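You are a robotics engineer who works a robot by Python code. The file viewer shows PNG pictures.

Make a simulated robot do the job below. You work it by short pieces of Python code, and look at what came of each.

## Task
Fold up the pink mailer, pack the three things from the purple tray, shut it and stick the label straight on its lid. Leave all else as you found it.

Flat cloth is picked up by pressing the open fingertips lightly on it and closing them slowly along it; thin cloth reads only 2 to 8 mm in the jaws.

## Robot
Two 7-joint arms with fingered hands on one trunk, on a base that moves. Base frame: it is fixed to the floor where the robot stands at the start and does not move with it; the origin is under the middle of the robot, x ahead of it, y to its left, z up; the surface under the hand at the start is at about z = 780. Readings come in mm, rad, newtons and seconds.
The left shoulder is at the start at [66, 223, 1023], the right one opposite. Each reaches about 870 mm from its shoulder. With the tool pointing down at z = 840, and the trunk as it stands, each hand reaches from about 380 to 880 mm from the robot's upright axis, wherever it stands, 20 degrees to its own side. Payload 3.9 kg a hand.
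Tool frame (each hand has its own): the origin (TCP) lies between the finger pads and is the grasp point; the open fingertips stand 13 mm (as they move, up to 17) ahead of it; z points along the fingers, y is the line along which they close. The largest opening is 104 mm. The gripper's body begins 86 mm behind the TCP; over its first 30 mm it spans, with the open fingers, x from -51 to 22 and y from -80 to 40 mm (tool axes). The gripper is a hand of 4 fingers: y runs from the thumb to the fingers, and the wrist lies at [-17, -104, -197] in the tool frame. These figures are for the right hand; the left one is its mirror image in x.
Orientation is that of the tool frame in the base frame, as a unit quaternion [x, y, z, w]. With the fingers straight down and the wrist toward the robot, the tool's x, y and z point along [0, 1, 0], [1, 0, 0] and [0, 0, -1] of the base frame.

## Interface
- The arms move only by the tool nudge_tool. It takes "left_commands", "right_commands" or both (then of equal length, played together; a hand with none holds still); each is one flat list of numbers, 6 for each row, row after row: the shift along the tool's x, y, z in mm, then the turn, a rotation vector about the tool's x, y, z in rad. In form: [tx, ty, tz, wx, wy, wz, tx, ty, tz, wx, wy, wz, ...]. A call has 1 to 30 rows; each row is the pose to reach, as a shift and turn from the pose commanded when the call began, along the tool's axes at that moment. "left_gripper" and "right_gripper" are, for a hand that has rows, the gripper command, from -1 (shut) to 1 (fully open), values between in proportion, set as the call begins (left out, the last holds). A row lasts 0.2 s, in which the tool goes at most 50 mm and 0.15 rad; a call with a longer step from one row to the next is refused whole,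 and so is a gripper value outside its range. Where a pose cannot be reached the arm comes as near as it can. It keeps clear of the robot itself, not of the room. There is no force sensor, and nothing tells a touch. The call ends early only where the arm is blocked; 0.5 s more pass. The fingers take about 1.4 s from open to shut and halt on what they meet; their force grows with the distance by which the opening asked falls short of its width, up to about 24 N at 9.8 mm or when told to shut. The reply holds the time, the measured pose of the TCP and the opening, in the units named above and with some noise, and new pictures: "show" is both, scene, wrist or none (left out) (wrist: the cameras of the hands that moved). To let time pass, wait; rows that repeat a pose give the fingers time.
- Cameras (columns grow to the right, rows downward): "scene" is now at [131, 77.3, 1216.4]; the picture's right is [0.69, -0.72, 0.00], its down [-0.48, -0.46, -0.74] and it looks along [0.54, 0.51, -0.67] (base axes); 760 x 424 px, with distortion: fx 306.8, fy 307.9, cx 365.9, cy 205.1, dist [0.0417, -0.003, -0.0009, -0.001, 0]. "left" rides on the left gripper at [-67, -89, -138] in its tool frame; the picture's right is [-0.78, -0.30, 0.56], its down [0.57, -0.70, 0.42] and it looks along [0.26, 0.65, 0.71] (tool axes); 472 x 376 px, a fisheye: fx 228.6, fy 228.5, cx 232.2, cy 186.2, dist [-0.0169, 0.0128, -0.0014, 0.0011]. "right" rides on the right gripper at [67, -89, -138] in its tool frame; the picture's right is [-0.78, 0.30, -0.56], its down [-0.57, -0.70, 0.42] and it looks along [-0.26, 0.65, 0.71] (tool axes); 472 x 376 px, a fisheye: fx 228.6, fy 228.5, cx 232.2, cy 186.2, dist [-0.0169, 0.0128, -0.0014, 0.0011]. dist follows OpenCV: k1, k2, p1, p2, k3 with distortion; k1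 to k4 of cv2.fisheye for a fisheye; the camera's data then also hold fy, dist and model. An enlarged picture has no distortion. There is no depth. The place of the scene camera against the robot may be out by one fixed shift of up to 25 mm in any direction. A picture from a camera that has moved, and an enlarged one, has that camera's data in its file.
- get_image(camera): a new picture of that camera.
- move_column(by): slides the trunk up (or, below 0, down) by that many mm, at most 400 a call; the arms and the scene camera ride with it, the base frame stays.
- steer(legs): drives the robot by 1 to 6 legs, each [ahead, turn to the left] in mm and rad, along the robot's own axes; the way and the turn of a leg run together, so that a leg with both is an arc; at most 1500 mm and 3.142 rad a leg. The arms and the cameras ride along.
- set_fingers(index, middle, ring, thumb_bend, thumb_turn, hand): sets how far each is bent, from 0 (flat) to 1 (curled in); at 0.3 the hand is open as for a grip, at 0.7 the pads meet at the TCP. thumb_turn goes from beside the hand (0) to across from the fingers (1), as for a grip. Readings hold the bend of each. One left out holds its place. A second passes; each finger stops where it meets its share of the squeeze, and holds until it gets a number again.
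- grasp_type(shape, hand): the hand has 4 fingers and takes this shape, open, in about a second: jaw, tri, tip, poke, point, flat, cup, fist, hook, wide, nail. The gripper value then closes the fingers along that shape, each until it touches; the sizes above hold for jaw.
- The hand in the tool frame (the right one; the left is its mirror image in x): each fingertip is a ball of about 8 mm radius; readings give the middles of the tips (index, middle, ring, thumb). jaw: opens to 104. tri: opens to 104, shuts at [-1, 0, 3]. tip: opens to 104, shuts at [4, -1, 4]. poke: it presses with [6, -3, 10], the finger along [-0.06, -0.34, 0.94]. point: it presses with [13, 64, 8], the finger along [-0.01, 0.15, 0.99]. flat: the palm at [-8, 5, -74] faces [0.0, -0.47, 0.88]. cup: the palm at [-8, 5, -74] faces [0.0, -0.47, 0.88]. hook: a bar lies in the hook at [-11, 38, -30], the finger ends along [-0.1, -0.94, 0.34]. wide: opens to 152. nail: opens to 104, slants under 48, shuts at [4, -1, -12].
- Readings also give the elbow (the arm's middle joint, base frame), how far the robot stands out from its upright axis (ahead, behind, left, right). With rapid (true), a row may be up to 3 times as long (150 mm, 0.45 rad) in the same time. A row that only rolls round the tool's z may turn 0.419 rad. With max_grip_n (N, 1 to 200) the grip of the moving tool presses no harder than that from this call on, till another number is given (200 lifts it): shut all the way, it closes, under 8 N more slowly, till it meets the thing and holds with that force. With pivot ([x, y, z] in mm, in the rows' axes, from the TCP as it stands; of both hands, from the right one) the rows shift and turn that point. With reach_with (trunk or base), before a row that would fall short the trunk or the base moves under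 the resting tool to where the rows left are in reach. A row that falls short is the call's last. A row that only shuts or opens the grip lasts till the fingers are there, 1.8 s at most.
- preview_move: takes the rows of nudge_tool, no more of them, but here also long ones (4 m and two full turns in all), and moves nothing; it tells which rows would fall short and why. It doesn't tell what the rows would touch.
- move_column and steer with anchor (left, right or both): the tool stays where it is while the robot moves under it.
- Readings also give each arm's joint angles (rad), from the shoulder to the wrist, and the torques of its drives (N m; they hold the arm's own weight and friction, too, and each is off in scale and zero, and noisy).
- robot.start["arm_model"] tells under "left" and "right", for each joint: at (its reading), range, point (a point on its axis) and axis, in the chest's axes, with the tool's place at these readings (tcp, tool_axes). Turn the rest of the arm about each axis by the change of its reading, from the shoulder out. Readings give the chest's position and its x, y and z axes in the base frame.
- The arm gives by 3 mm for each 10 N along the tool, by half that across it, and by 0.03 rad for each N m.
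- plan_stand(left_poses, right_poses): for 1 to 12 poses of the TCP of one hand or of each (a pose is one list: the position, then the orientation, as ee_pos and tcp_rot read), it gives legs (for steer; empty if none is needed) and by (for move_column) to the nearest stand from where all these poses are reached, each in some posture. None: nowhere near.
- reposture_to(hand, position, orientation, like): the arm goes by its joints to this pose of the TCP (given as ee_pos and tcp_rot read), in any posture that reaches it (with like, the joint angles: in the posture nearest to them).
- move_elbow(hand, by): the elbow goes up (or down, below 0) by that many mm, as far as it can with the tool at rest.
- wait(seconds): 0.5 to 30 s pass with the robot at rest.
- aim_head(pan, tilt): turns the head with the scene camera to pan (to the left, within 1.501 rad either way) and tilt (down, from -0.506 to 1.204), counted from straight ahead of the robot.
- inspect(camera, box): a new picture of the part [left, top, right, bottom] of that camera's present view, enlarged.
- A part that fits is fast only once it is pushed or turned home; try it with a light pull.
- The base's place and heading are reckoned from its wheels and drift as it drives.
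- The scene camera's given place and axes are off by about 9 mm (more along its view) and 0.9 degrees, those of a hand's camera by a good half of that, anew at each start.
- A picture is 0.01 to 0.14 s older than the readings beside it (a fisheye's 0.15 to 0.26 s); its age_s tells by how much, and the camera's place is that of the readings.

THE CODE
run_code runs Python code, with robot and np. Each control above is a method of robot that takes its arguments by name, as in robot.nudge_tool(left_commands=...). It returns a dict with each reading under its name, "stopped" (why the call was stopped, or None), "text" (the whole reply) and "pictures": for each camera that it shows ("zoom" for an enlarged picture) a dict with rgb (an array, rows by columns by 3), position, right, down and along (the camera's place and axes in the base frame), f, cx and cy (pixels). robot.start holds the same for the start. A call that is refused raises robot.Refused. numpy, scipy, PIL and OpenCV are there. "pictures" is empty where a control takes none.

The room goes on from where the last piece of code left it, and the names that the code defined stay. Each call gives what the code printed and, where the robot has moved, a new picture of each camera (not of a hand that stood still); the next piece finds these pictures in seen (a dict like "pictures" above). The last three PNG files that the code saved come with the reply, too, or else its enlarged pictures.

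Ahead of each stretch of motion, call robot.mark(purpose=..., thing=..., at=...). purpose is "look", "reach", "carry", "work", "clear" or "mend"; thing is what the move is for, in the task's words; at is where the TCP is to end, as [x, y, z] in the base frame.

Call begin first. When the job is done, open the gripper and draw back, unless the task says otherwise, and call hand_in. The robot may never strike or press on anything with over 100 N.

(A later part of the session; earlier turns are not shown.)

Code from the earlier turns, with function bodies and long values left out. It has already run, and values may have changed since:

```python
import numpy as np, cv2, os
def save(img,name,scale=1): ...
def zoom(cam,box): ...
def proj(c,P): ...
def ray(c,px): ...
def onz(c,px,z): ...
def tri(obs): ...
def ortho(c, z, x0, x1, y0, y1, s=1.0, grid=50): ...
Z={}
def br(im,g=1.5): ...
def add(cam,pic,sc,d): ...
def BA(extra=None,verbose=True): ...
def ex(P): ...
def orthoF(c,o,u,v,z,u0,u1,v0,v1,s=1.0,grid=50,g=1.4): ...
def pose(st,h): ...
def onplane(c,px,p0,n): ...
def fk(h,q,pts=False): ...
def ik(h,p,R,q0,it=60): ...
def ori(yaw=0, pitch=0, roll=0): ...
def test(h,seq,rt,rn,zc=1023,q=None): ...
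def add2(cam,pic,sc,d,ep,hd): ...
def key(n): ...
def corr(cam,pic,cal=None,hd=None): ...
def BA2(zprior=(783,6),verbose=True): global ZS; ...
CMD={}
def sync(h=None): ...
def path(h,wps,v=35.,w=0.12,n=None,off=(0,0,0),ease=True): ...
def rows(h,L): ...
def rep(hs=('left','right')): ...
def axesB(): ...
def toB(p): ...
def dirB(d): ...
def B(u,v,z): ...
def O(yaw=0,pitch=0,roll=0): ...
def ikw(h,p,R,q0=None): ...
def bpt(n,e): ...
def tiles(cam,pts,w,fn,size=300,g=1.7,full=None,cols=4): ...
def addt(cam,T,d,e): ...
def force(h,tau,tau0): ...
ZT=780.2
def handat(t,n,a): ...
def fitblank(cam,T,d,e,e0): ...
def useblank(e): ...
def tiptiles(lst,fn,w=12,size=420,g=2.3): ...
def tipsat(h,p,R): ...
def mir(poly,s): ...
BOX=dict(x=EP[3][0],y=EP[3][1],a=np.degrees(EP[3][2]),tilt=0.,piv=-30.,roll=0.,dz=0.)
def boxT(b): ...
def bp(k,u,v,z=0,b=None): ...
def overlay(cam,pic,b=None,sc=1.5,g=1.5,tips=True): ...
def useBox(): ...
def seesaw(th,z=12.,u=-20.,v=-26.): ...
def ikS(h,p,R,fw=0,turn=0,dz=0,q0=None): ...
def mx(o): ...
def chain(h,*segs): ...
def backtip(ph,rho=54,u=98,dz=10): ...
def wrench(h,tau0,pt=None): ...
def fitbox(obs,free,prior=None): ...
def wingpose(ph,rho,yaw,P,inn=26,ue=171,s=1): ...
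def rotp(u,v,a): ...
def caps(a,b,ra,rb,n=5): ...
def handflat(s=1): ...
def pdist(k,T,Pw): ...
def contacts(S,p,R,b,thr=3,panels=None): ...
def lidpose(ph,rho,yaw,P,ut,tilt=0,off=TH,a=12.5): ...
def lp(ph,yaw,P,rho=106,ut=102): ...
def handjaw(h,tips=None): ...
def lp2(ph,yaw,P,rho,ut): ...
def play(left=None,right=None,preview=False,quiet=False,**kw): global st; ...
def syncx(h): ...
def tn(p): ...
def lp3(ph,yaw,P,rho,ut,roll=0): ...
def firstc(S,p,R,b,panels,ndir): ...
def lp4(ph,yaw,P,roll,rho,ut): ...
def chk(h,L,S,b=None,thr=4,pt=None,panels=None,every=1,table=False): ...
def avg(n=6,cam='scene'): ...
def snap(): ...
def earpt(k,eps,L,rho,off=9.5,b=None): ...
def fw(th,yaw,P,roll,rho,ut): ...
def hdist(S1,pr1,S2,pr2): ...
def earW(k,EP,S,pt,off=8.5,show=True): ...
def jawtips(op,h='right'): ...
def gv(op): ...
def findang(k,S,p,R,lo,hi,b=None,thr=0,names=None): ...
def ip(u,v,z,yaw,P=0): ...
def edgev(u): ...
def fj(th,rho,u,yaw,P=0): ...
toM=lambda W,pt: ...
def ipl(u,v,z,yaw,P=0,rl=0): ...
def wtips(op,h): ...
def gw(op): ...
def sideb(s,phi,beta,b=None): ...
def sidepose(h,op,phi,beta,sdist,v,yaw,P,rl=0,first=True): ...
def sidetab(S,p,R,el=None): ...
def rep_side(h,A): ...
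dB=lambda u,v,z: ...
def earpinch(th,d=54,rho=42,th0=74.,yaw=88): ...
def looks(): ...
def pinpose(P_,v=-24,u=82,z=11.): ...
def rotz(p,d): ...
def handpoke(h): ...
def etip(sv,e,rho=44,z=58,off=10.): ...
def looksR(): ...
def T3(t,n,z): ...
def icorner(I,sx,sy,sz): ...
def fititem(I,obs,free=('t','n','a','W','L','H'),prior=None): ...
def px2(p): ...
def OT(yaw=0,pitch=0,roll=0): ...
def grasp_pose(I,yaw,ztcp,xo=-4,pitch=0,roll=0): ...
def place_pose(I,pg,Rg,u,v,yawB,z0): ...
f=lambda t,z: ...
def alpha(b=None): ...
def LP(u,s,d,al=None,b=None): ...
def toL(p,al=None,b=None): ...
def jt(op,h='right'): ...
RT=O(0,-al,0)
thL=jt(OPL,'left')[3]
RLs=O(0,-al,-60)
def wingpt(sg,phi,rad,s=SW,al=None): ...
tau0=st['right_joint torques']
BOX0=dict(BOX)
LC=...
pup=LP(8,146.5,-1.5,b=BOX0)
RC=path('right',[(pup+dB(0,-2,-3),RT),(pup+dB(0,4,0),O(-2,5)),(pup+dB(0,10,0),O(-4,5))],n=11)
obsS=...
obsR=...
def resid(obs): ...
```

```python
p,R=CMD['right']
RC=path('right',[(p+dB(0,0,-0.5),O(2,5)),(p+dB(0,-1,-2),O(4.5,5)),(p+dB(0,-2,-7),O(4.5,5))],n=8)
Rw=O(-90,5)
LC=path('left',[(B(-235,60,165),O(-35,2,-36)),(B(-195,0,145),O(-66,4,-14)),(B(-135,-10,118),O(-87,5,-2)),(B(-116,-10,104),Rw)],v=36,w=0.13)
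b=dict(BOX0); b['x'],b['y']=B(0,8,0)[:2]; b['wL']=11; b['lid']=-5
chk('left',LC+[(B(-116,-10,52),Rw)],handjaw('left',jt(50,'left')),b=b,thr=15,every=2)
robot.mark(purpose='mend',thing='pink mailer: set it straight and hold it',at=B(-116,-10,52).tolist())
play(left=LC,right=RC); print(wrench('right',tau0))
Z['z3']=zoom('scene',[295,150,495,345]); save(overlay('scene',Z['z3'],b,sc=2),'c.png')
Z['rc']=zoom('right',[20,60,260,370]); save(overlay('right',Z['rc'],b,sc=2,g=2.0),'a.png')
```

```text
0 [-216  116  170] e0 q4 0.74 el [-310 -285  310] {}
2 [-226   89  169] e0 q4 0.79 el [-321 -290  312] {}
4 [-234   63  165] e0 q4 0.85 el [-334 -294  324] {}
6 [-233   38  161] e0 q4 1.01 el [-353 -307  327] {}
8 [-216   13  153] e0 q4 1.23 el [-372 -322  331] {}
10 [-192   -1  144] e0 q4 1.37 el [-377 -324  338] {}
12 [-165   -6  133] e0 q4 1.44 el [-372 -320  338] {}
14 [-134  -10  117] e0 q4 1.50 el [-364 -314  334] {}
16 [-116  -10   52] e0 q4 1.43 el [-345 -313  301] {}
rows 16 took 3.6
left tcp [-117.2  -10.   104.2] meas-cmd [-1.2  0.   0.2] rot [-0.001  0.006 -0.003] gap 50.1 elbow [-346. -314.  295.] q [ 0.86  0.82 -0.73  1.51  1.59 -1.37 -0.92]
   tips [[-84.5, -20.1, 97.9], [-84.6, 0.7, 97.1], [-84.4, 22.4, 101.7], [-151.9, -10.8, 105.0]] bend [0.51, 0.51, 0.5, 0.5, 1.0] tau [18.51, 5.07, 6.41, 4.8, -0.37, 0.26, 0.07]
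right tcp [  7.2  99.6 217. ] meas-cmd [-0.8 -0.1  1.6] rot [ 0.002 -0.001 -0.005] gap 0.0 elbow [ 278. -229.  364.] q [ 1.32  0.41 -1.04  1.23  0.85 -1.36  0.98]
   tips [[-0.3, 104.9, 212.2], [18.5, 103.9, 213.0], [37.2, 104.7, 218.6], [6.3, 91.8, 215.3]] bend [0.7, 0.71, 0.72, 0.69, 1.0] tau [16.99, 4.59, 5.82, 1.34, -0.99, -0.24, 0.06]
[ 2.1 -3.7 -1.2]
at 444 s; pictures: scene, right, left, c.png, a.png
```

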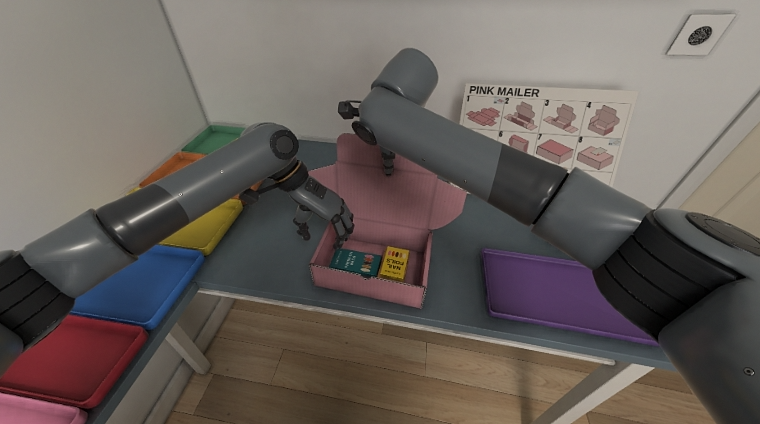

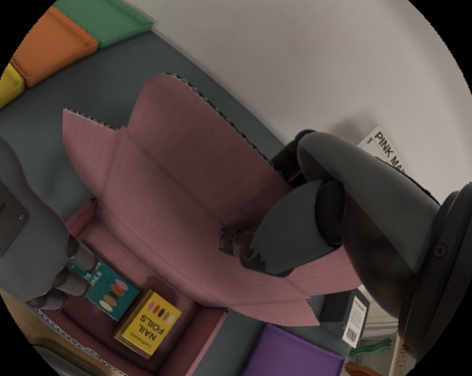

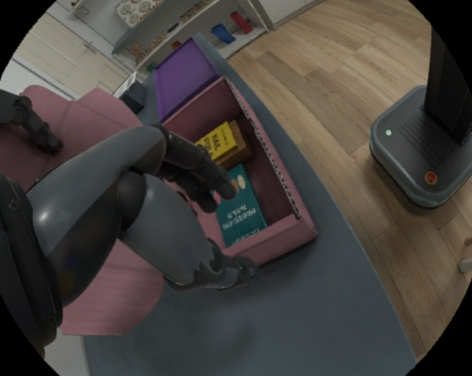

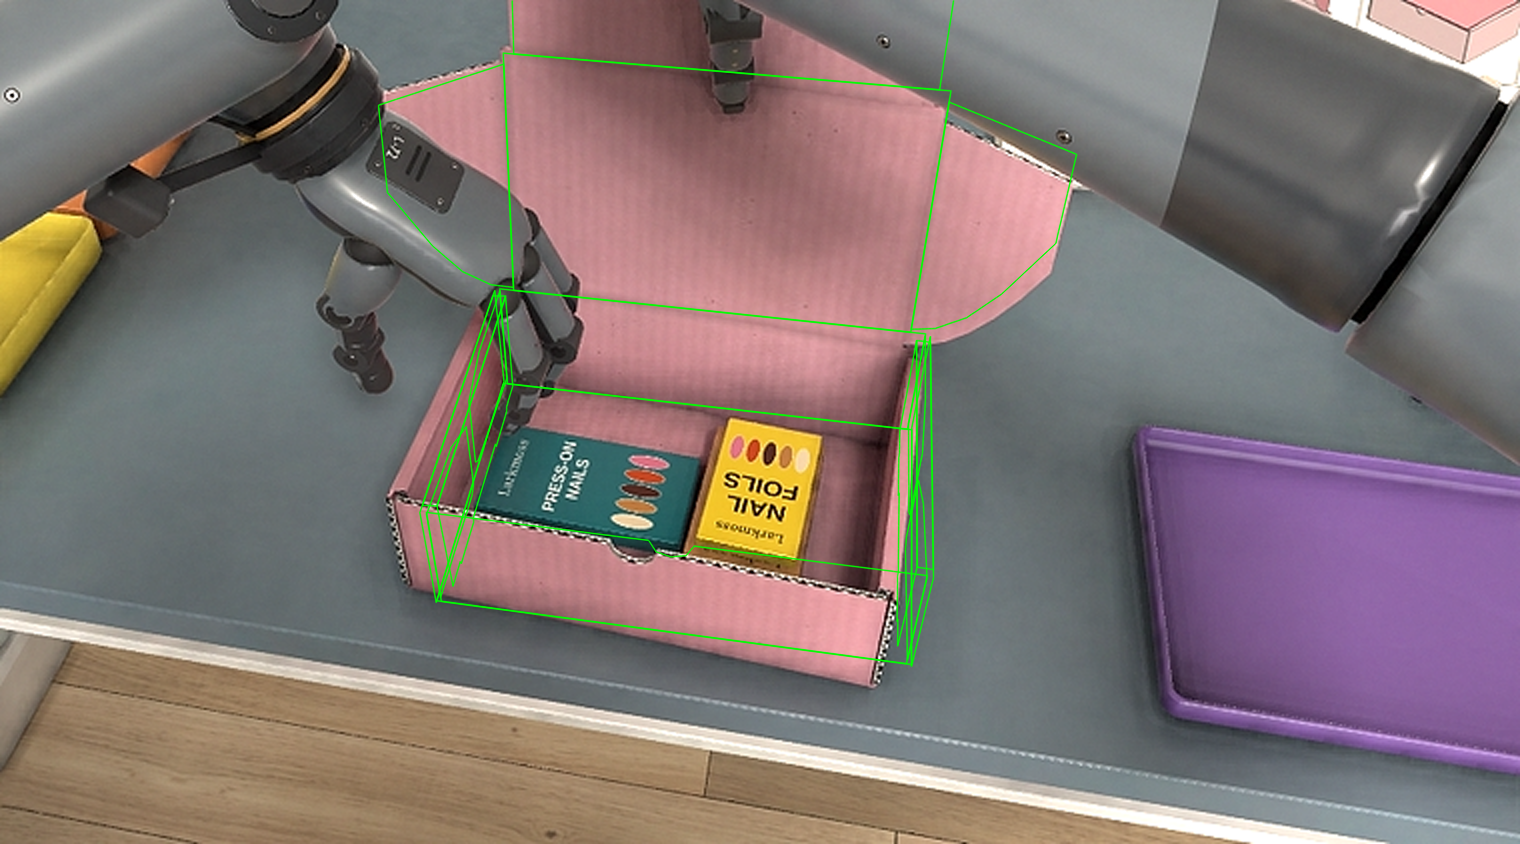

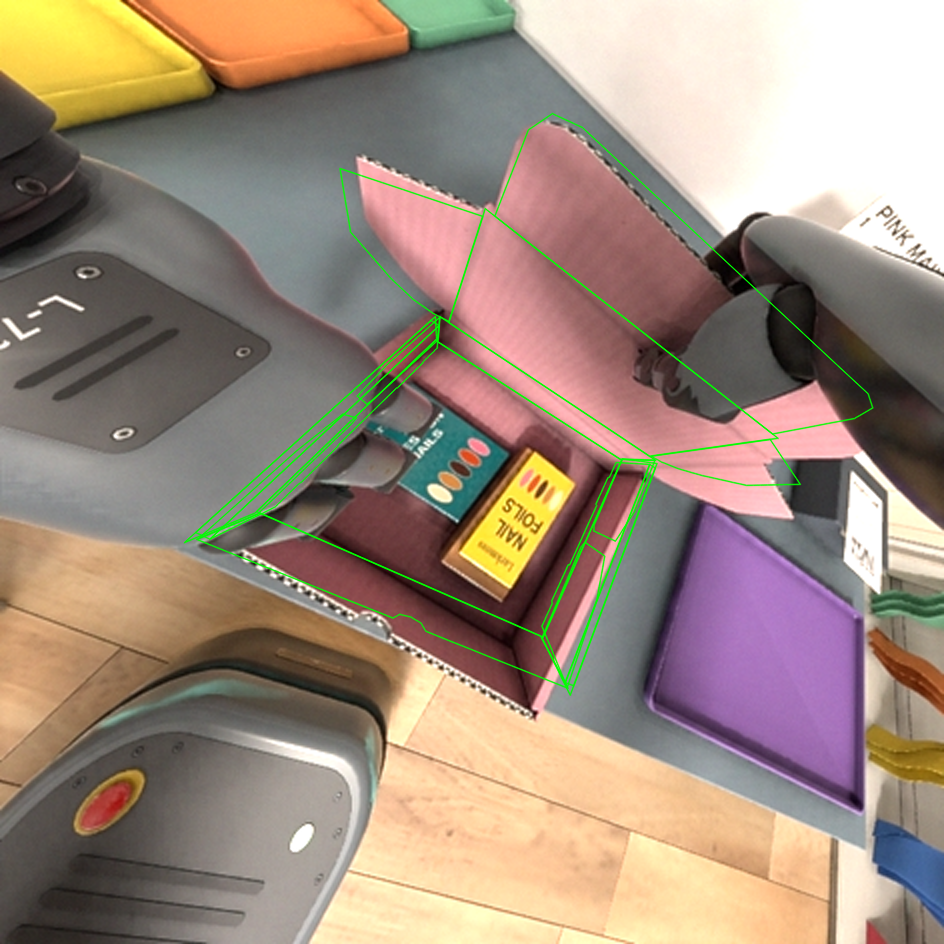

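```python
BOX.update(tilt=0,roll=0,dz=0,a=11)
obsS=('scene',Z['z3'],2,{('lid',-107.8,292):(503,47),('wR',171,263.5):(1071,183),('wR',171,212):(1051,270),('F',-10.5,-146.4,-1.5):(609,542),('F',10.5,-146.4,-1.5):(660,552),('F',-115.6,-146.4,-1.5):(399,498),('F',115.6,-146.4,-1.5):(888,597),('Bk',115.6,148):(918,347),('floor',-118,-77,-3):(411,587),('floor',118,-77,-3):(875,686)})
obsR=('right',Z['rc'],2,{('wL',-171,263.5):(358,158),('lid',-107.8,292):(485,205),('F',115.6,-146.4,-1.5):(532,714),('wR',171,263.5):(793,518),('Bk',115.6,148):(648,472)})
fitbox([obsS,obsR],['x','y','a','Bk','lid','wL','wR'],prior={'F':1,'Bk':2}); resid([obsS,obsR]); useBox(); rep()
print('centre tn',tn([BOX['x'],BOX['y']]),alpha())
Rw=O(-90,5); pw=B(-115.5,-12,52)
LC=path('left',[(B(-115,-12,85),Rw),(pw,Rw)],n=4)
chk('left',LC,handjaw('left',jt(30,'left')),thr=15)
```

```text
{'x': 329.3, 'y': 389.7, 'a': 10.9, 'Bk': 86.6, 'lid': -2.4, 'wL': 10.0, 'wR': 2.1} origin in frame [-9.8  5.5] rms 1.04
scene {('lid', -107.8, 292): [-1, 1], ('wR', 171, 263.5): [4, 0], ('wR', 171, 212): [1, 1], ('F', -10.5, -146.4, -1.5): [3, -2], ('F', 10.5, -146.4, -1.5): [-3, -2], ('F', -115.6, -146.4, -1.5): [-2, -1], ('F', 115.6, -146.4, -1.5): [1, 0], ('Bk', 115.6, 148): [1, 2], ('floor', -118, -77, -3): [-2, 3], ('floor', 118, -77, -3): [-1, 5]}
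right {('wL', -171, 263.5): [-1, -3], ('lid', -107.8, 292): [2, -3], ('F', 115.6, -146.4, -1.5): [2, -3], ('wR', 171, 263.5): [2, 0], ('Bk', 115.6, 148): [0, -1]}
left tcp [-105.7  -24.8  104.2] meas-cmd [-1.2 -0.1  0.2] rot [-0.002  0.006 -0.003] gap 50.1 elbow [-307. -348.  295.] q [ 0.86  0.82 -0.73  1.51  1.59 -1.37 -0.92]
   tips [[-72.2, -32.0, 97.9], [-74.1, -11.3, 97.1], [-75.8, 10.4, 101.7], [-140.1, -28.6, 105.0]] bend [0.51, 0.51, 0.5, 0.5, 1.0] tau [18.51, 5.07, 6.41, 4.8, -0.37, 0.26, 0.07]
right tcp [  8.8  95.2 217. ] meas-cmd [-0.7 -0.1  1.6] rot [ 0.002 -0.    -0.005] gap 0.0 elbow [ 307. -209.  364.] q [ 1.32  0.41 -1.04  1.23  0.85 -1.36  0.98]
   tips [[0.9, 99.8, 212.2], [19.6, 100.5, 213.0], [38.2, 103.0, 218.6], [8.5, 87.4, 215.3]] bend [0.7, 0.71, 0.72, 0.69, 1.0] tau [16.99, 4.59, 5.82, 1.34, -0.99, -0.24, 0.06]
centre tn [-293.359  417.364] -5.808597051221383
0 [-112  -16   95] e0 q4 1.42 el [-308 -338  321] {'index-iL': 13.9, 'middle-tL': 14.8, 'middle-iL': 13.0, 'ring-iL': 14.9, 'thumb-oL': 13.1, 'thumb-tL': 12.8}
1 [-115  -12   82] e0 q4 1.35 el [-301 -332  319] {'index-tL': 10.1, 'index-iL': 6.9, 'middle-iL': 6.9, 'middle-tL': 10.1, 'ring-iL': 7.3, 'ring-tL': 10.3, 'thumb-oL': 8.9, 'thumb-tL': 11.1}
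2 [-115  -12   66] e0 q4 1.32 el [-297 -333  311] {'index-iL': 6.6, 'index-eFL': 14.4, 'middle-iL': 6.6, 'middle-eFL': 14.9, 'ring-iL': 7.0, 'ring-tL': 14.8, 'thumb-oL': 8.7, 'thumb-tL': 13.2, 'thumb-eFL': 11.6}
3 [-115  -12   52] e0 q4 1.30 el [-293 -333  304] {'index-iL': 6.5, 'index-eFL': 14.3, 'middle-iL': 6.5, 'middle-eFL': 14.6, 'ring-iL': 6.9, 'thumb-oL': 8.8, 'thumb-eFL': 11.2}
at 444 s; pictures: none, as the robot has not moved
```

```python
robot.mark(purpose='reach',thing='pink mailer: hold its left wall',at=pw.tolist())
play(left=LC,left_gripper=gw(30),quiet=True)
play(left=[(pw,Rw)],left_gripper=-1,max_grip_n=200,quiet=True)
al=alpha(); OFF=np.array([0,0,3.5]); RT_=48
def tuckpt(u,th,al,r=RT_,out=1.5):
    t=np.radians(th); return LP(u,144+r*np.cos(t)+out*np.sin(t),r*np.sin(t)-out*np.cos(t),al)
RC=path('right',[(tuckpt(5,4,al,20),O(5,0)),(tuckpt(5,4,al),O(2,-10))],n=4,off=OFF)
robot.mark(purpose='reach',thing='mailer lid: tuck flap',at=RC[-1][0].tolist())
play(left=[(pw+[0,0,-4.5],Rw)],right=[CMD['right']],right_gripper=gv(16),quiet=True)
play(right=RC,quiet=True)
play(right=[RC[-1]],right_gripper=-1); rep(['left'])
Z['z2']=zoom('scene',[270,110,490,320]); save(overlay('scene',Z['z2'],sc=2),'c.png')
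Z['rc']=zoom('right',[60,60,300,370]); save(overlay('right',Z['rc'],sc=2,g=2.0),'a.png')
Z['lc']=zoom('left',[0,50,200,300]); save(overlay('left',Z['lc'],sc=2,g=2.0),'b.png')
```

```text
rows 1 took 1.1
right tcp [  3.4  96.1 269.3] meas-cmd [-1.7  0.4 -1.8] rot [-0.001 -0.005 -0.004] gap 0.0 elbow [ 320. -210.  365.] q [ 1.32  0.46 -1.07  1.43  0.59 -1.42  1.24]
   tips [[-3.7, 101.5, 266.4], [14.7, 103.2, 267.8], [32.8, 102.4, 270.2], [3.5, 88.1, 265.4]] bend [0.7, 0.71, 0.7, 0.7, 1.0] tau [18.25, 3.71, 8.19, 1.04, -1.66, 0.39, 0.36]
left tcp [-116.6  -12.7   50.8] meas-cmd [-1.1 -0.7  3.3] rot [ 0.002 -0.003 -0.003] gap 6.2 elbow [-288. -335.  284.] q [ 0.86  0.72 -0.76  1.31  1.58 -1.37 -1.14]
   tips [[-104.8, -20.5, 45.6], [-104.6, -1.7, 47.1], [-103.3, 18.2, 50.0], [-124.3, -12.4, 49.3]] bend [0.66, 0.66, 0.67, 0.71, 1.0] tau [16.27, 4.84, 4.5, 4.37, -0.74, 0.16, -0.03]
at 452 s; pictures: scene, right, left, c.png, a.png, b.png
```

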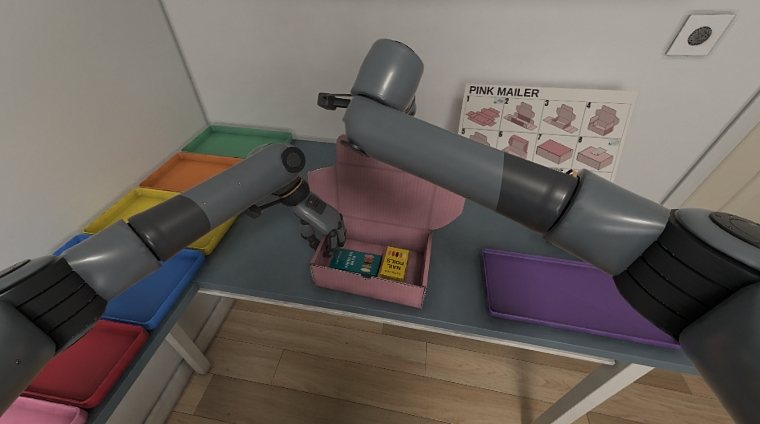

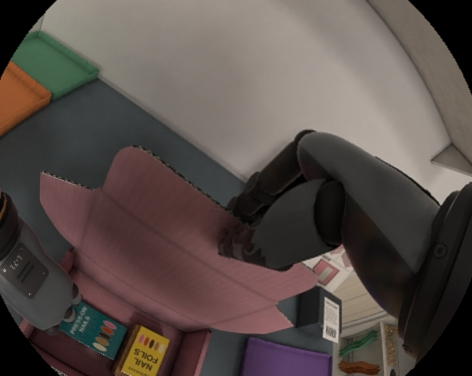

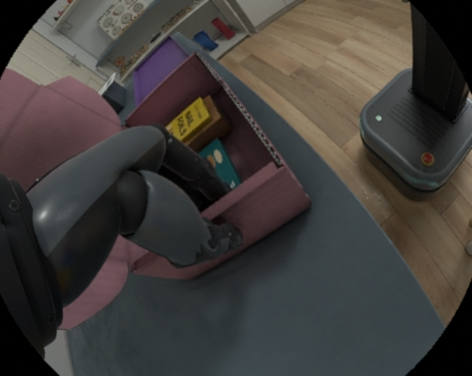

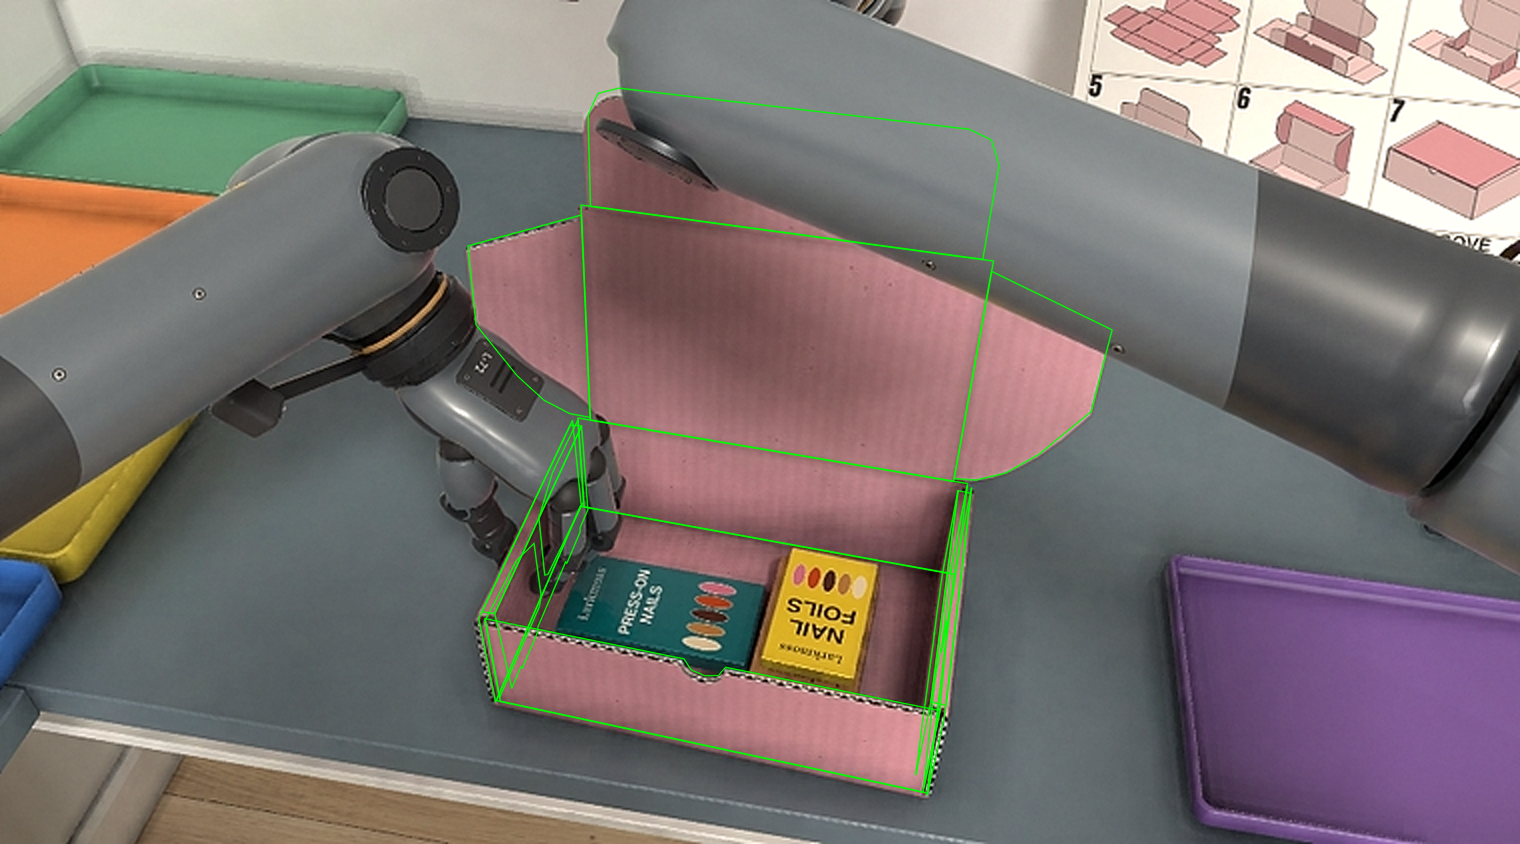

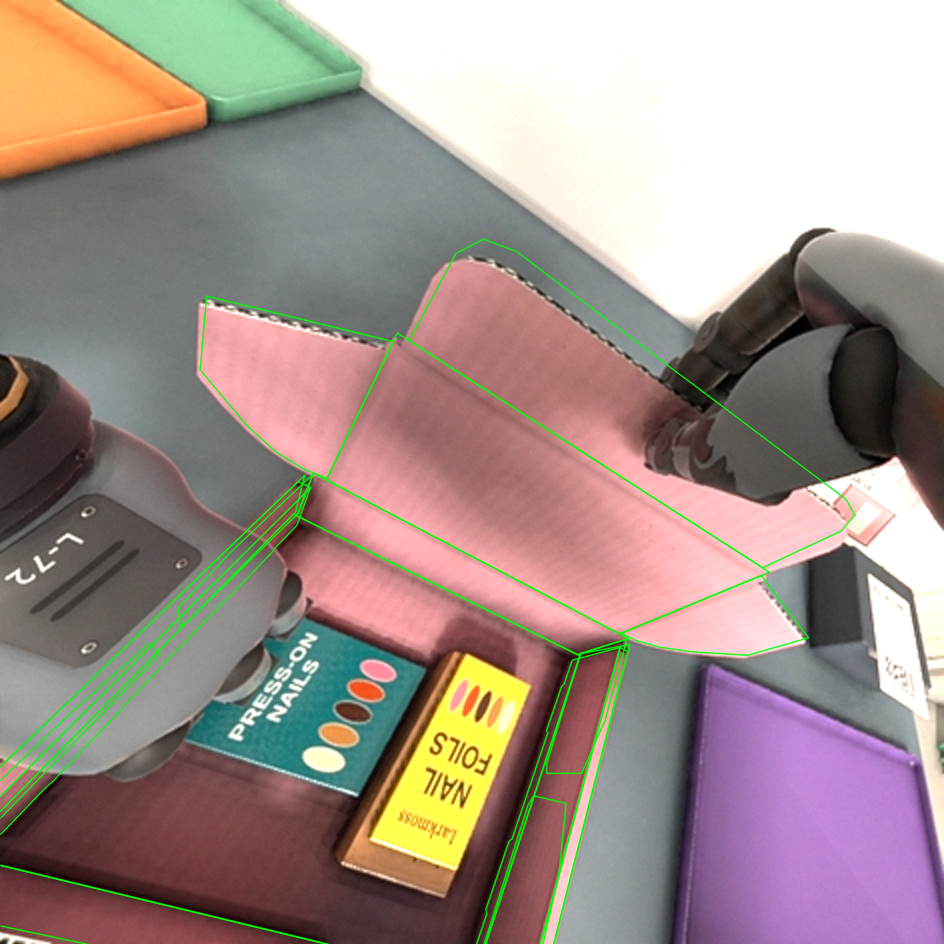

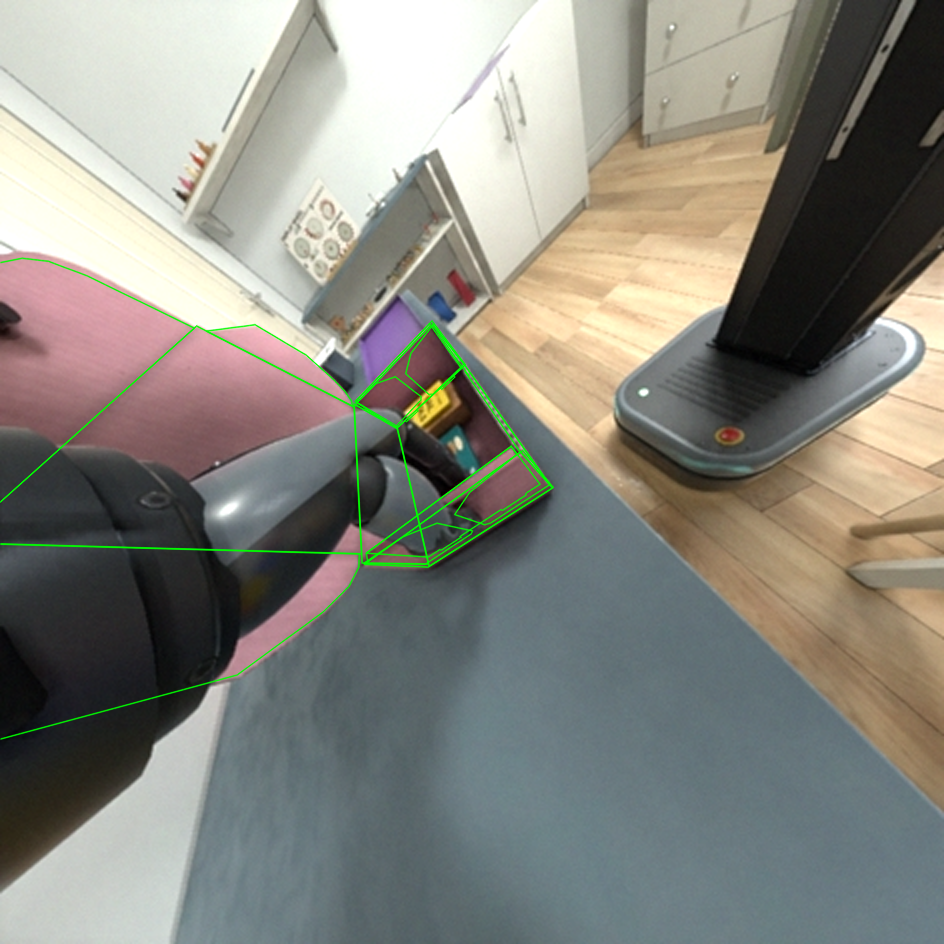

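```python
keys=[(10,-5.5,-26),(25,-5,-40),(45,-4,-53),(70,-3,-68),(95,-1.5,-81),(120,0,-90)]
RD=path('right',[(tuckpt(5,th,a_),O(1,ps)) for th,a_,ps in keys],v=12,w=0.11,off=OFF)
print(len(RD)); SRc=handjaw('right'); SLc=handjaw('left'); q=None
for p_,R_ in RD[::2]+[RD[-1]]:
    w=toB(p_+R_@OFF); h=toB(bp('Bk',0,148)); Rr=np.hypot(w[1]-h[1],w[2]-h[2]); th=np.degrees(np.arccos(np.clip((Rr**2-145.5**2-48**2)/(2*145.5*48),-1,1)))
    a_=np.degrees(np.arctan2(h[1]-w[1],w[2]-h[2])-np.arctan2(48*np.sin(np.radians(th)),145.5+48*np.cos(np.radians(th))))
    b=dict(BOX,tuck=th,lid=a_+90-BOX['Bk']); q,e,er,el=ikw('right',p_,R_,q)
    print(round(th),round(a_),np.round(q,2),np.round(toB(el)),{k[0]+'-'+k[1]:float(v[0]) for k,v in contacts(SRc,p_,R_,b,12).items() if k[1]!='tuck'},'L',{k[0]+'-'+k[1]:float(v[0]) for k,v in contacts(SLc,*CMD['left'],b,20,['tuck','lid','wL']).items()},hdist(SRc,(p_,R_),SLc,CMD['left']))
play(right=RD,preview=True)
```

```text
16
16 -9 [ 1.41  0.55 -1.25  1.5   0.63 -1.34  1.39] [ 338. -207.  396.] {} L {} (128, 'cam', 'wrist')
18 -8 [ 1.34  0.57 -1.27  1.59  0.4  -1.35  1.5 ] [ 349. -210.  378.] {} L {} (118, 'cam', 'wrist')
23 -7 [ 1.15  0.5  -1.16  1.63  0.02 -1.39  1.48] [ 350. -224.  319.] {} L {} (112, 'cam', 'wrist')
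35 -6 [ 0.85  0.34 -0.98  1.61 -0.47 -1.31  1.36] [ 333. -268.  234.] {} L {} (112, 'cam', 'wrist')
52 -4 [ 0.65  0.24 -0.91  1.56 -0.92 -1.16  1.44] [ 325. -314.  185.] {} L {} (118, 'cam', 'cam')
72 -3 [ 0.57  0.24 -0.92  1.47 -1.27 -1.1   1.68] [ 330. -333.  170.] {} L {} (105, 'cam', 'palm')
92 -2 [ 0.59  0.26 -1.    1.33 -1.5  -1.18  1.94] [ 333. -329.  173.] {} L {} (84, 'cam', 'index')
111 -1 [ 0.64  0.25 -1.07  1.16 -1.61 -1.3   2.12] [ 326. -319.  180.] {} L {} (70, 'cam', 'index')
120 0 [ 0.66  0.23 -1.1   1.07 -1.65 -1.35  2.19] [ 318. -315.  184.] {} L {} (66, 'cam', 'index')
16 rows; every row is in reach
at 452 s; pictures: scene
```

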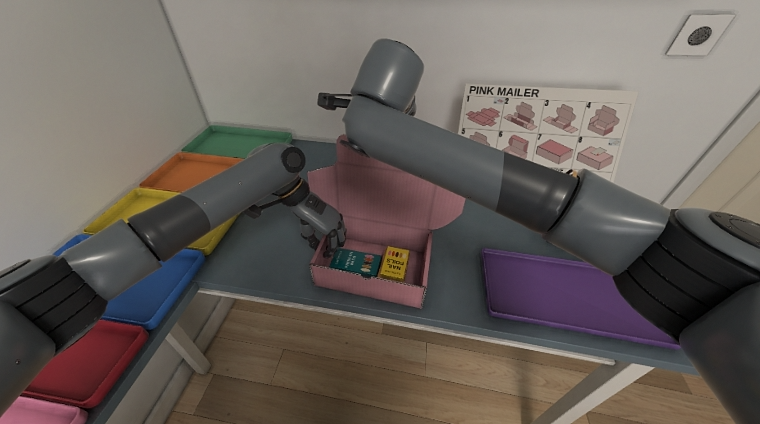

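```python
robot.mark(purpose='work',thing='mailer lid: fold the tuck flap in',at=RD[-1][0].tolist())
play(right=RD[:8])
b=dict(BOX,tuck=43,lid=-5+90-BOX['Bk'])
Z['z2']=zoom('scene',[270,110,490,320]); save(overlay('scene',Z['z2'],b,sc=2),'c.png')
Z['rc']=zoom('right',[60,60,300,370]); save(overlay('right',Z['rc'],b,sc=2,g=2.0),'a.png')
```

```text
rows 8 took 2.1
right tcp [  2.5  56.6 263.6] meas-cmd [-2.5 -1.5  2.5] rot [-0.001 -0.003  0.002] gap 0.0 elbow [ 365. -225.  322.] q [ 1.16  0.56 -1.4   1.68 -0.32 -1.44  1.76]
   tips [[-4.2, 63.2, 266.1], [13.1, 63.7, 265.2], [32.2, 63.0, 267.7], [3.4, 54.5, 255.5]] bend [0.7, 0.7, 0.7, 0.7, 1.0] tau [13.09, 2.33, 6.92, 0.49, -0.44, -0.25, 0.36]
at 454 s; pictures: scene, right, c.png, a.png
```

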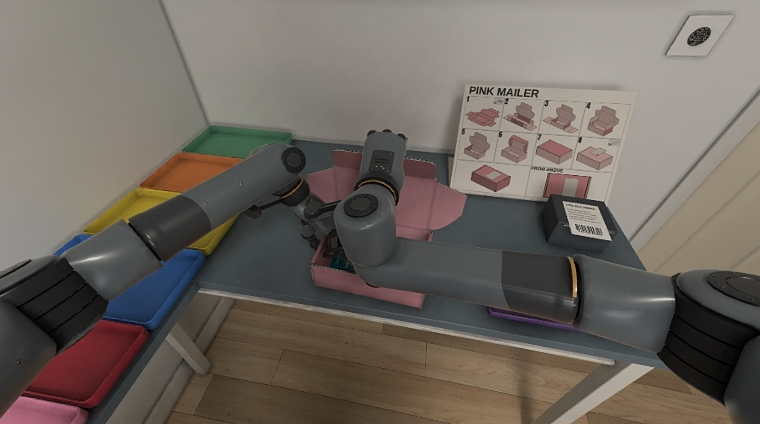

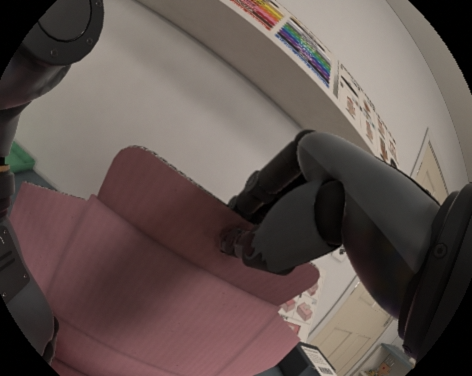

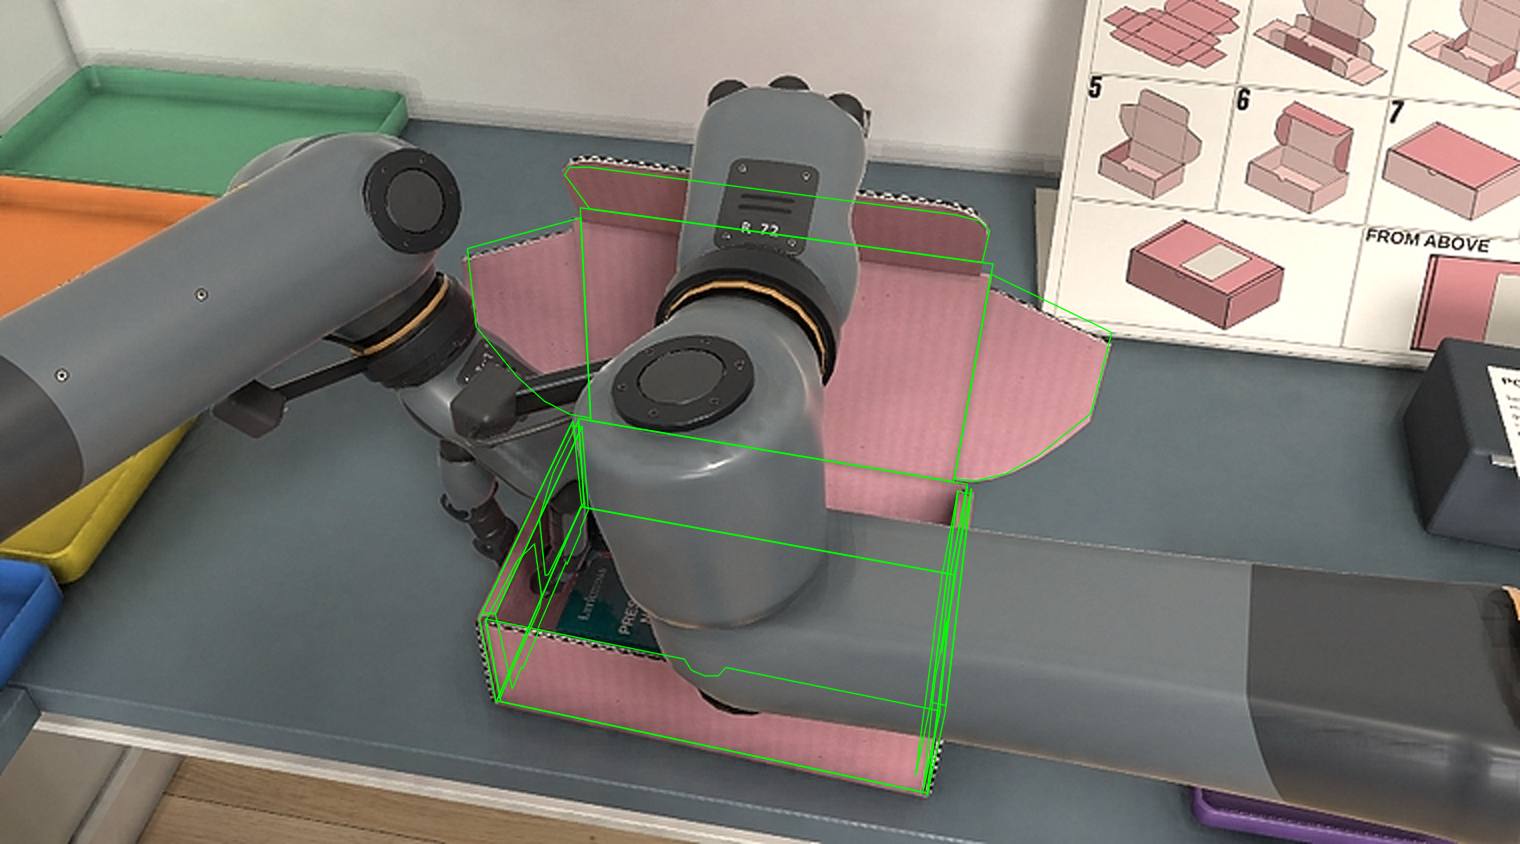

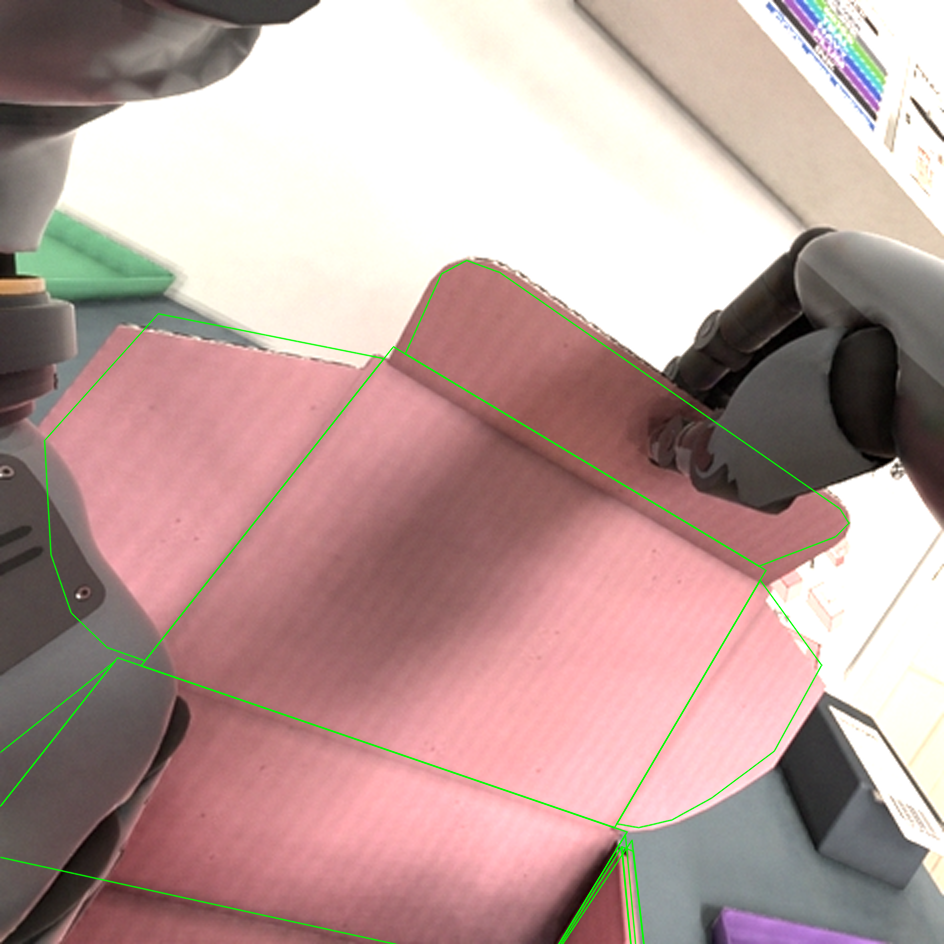

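```python
play(right=RD[8:]+[RD[-1]])
b=dict(BOX,tuck=118,lid=0+90-BOX['Bk'])
Z['z2']=zoom('scene',[270,110,490,320]); save(overlay('scene',Z['z2'],b,sc=2),'c.png')
Z['rc']=zoom('right',[60,60,300,370]); save(overlay('right',Z['rc'],b,sc=2,g=2.0),'a.png'); rep(['left'])
```

```text
rows 9 took 2.2
right tcp [  3.8  29.4 201.9] meas-cmd [-1.3 -3.5  4.1] rot [ 0.017 -0.002  0.003] gap 0.0 elbow [ 311. -249.  262.] q [ 1.05  0.32 -1.72  1.11 -1.01 -1.71  2.26]
   tips [[-2.9, 32.8, 208.1], [15.0, 32.4, 208.8], [34.0, 28.7, 207.8], [3.7, 32.1, 193.7]] bend [0.7, 0.7, 0.71, 0.71, 1.0] tau [11.33, 0.9, 3.46, 1.48, 1.02, 0.71, 0.11]
left tcp [-116.5  -12.5   50.9] meas-cmd [-1.  -0.5  3.4] rot [ 0.002 -0.003 -0.001] gap 6.0 elbow [-288. -337.  283.] q [ 0.87  0.72 -0.76  1.3   1.58 -1.36 -1.15]
   tips [[-104.7, -20.3, 45.7], [-103.7, -1.6, 45.7], [-103.3, 18.4, 50.2], [-124.3, -12.2, 49.4]] bend [0.66, 0.66, 0.67, 0.7, 1.0] tau [15.55, 4.49, 4.05, 4.49, -0.29, -0.13, 0.08]
at 456 s; pictures: scene, right, c.png, a.png
```

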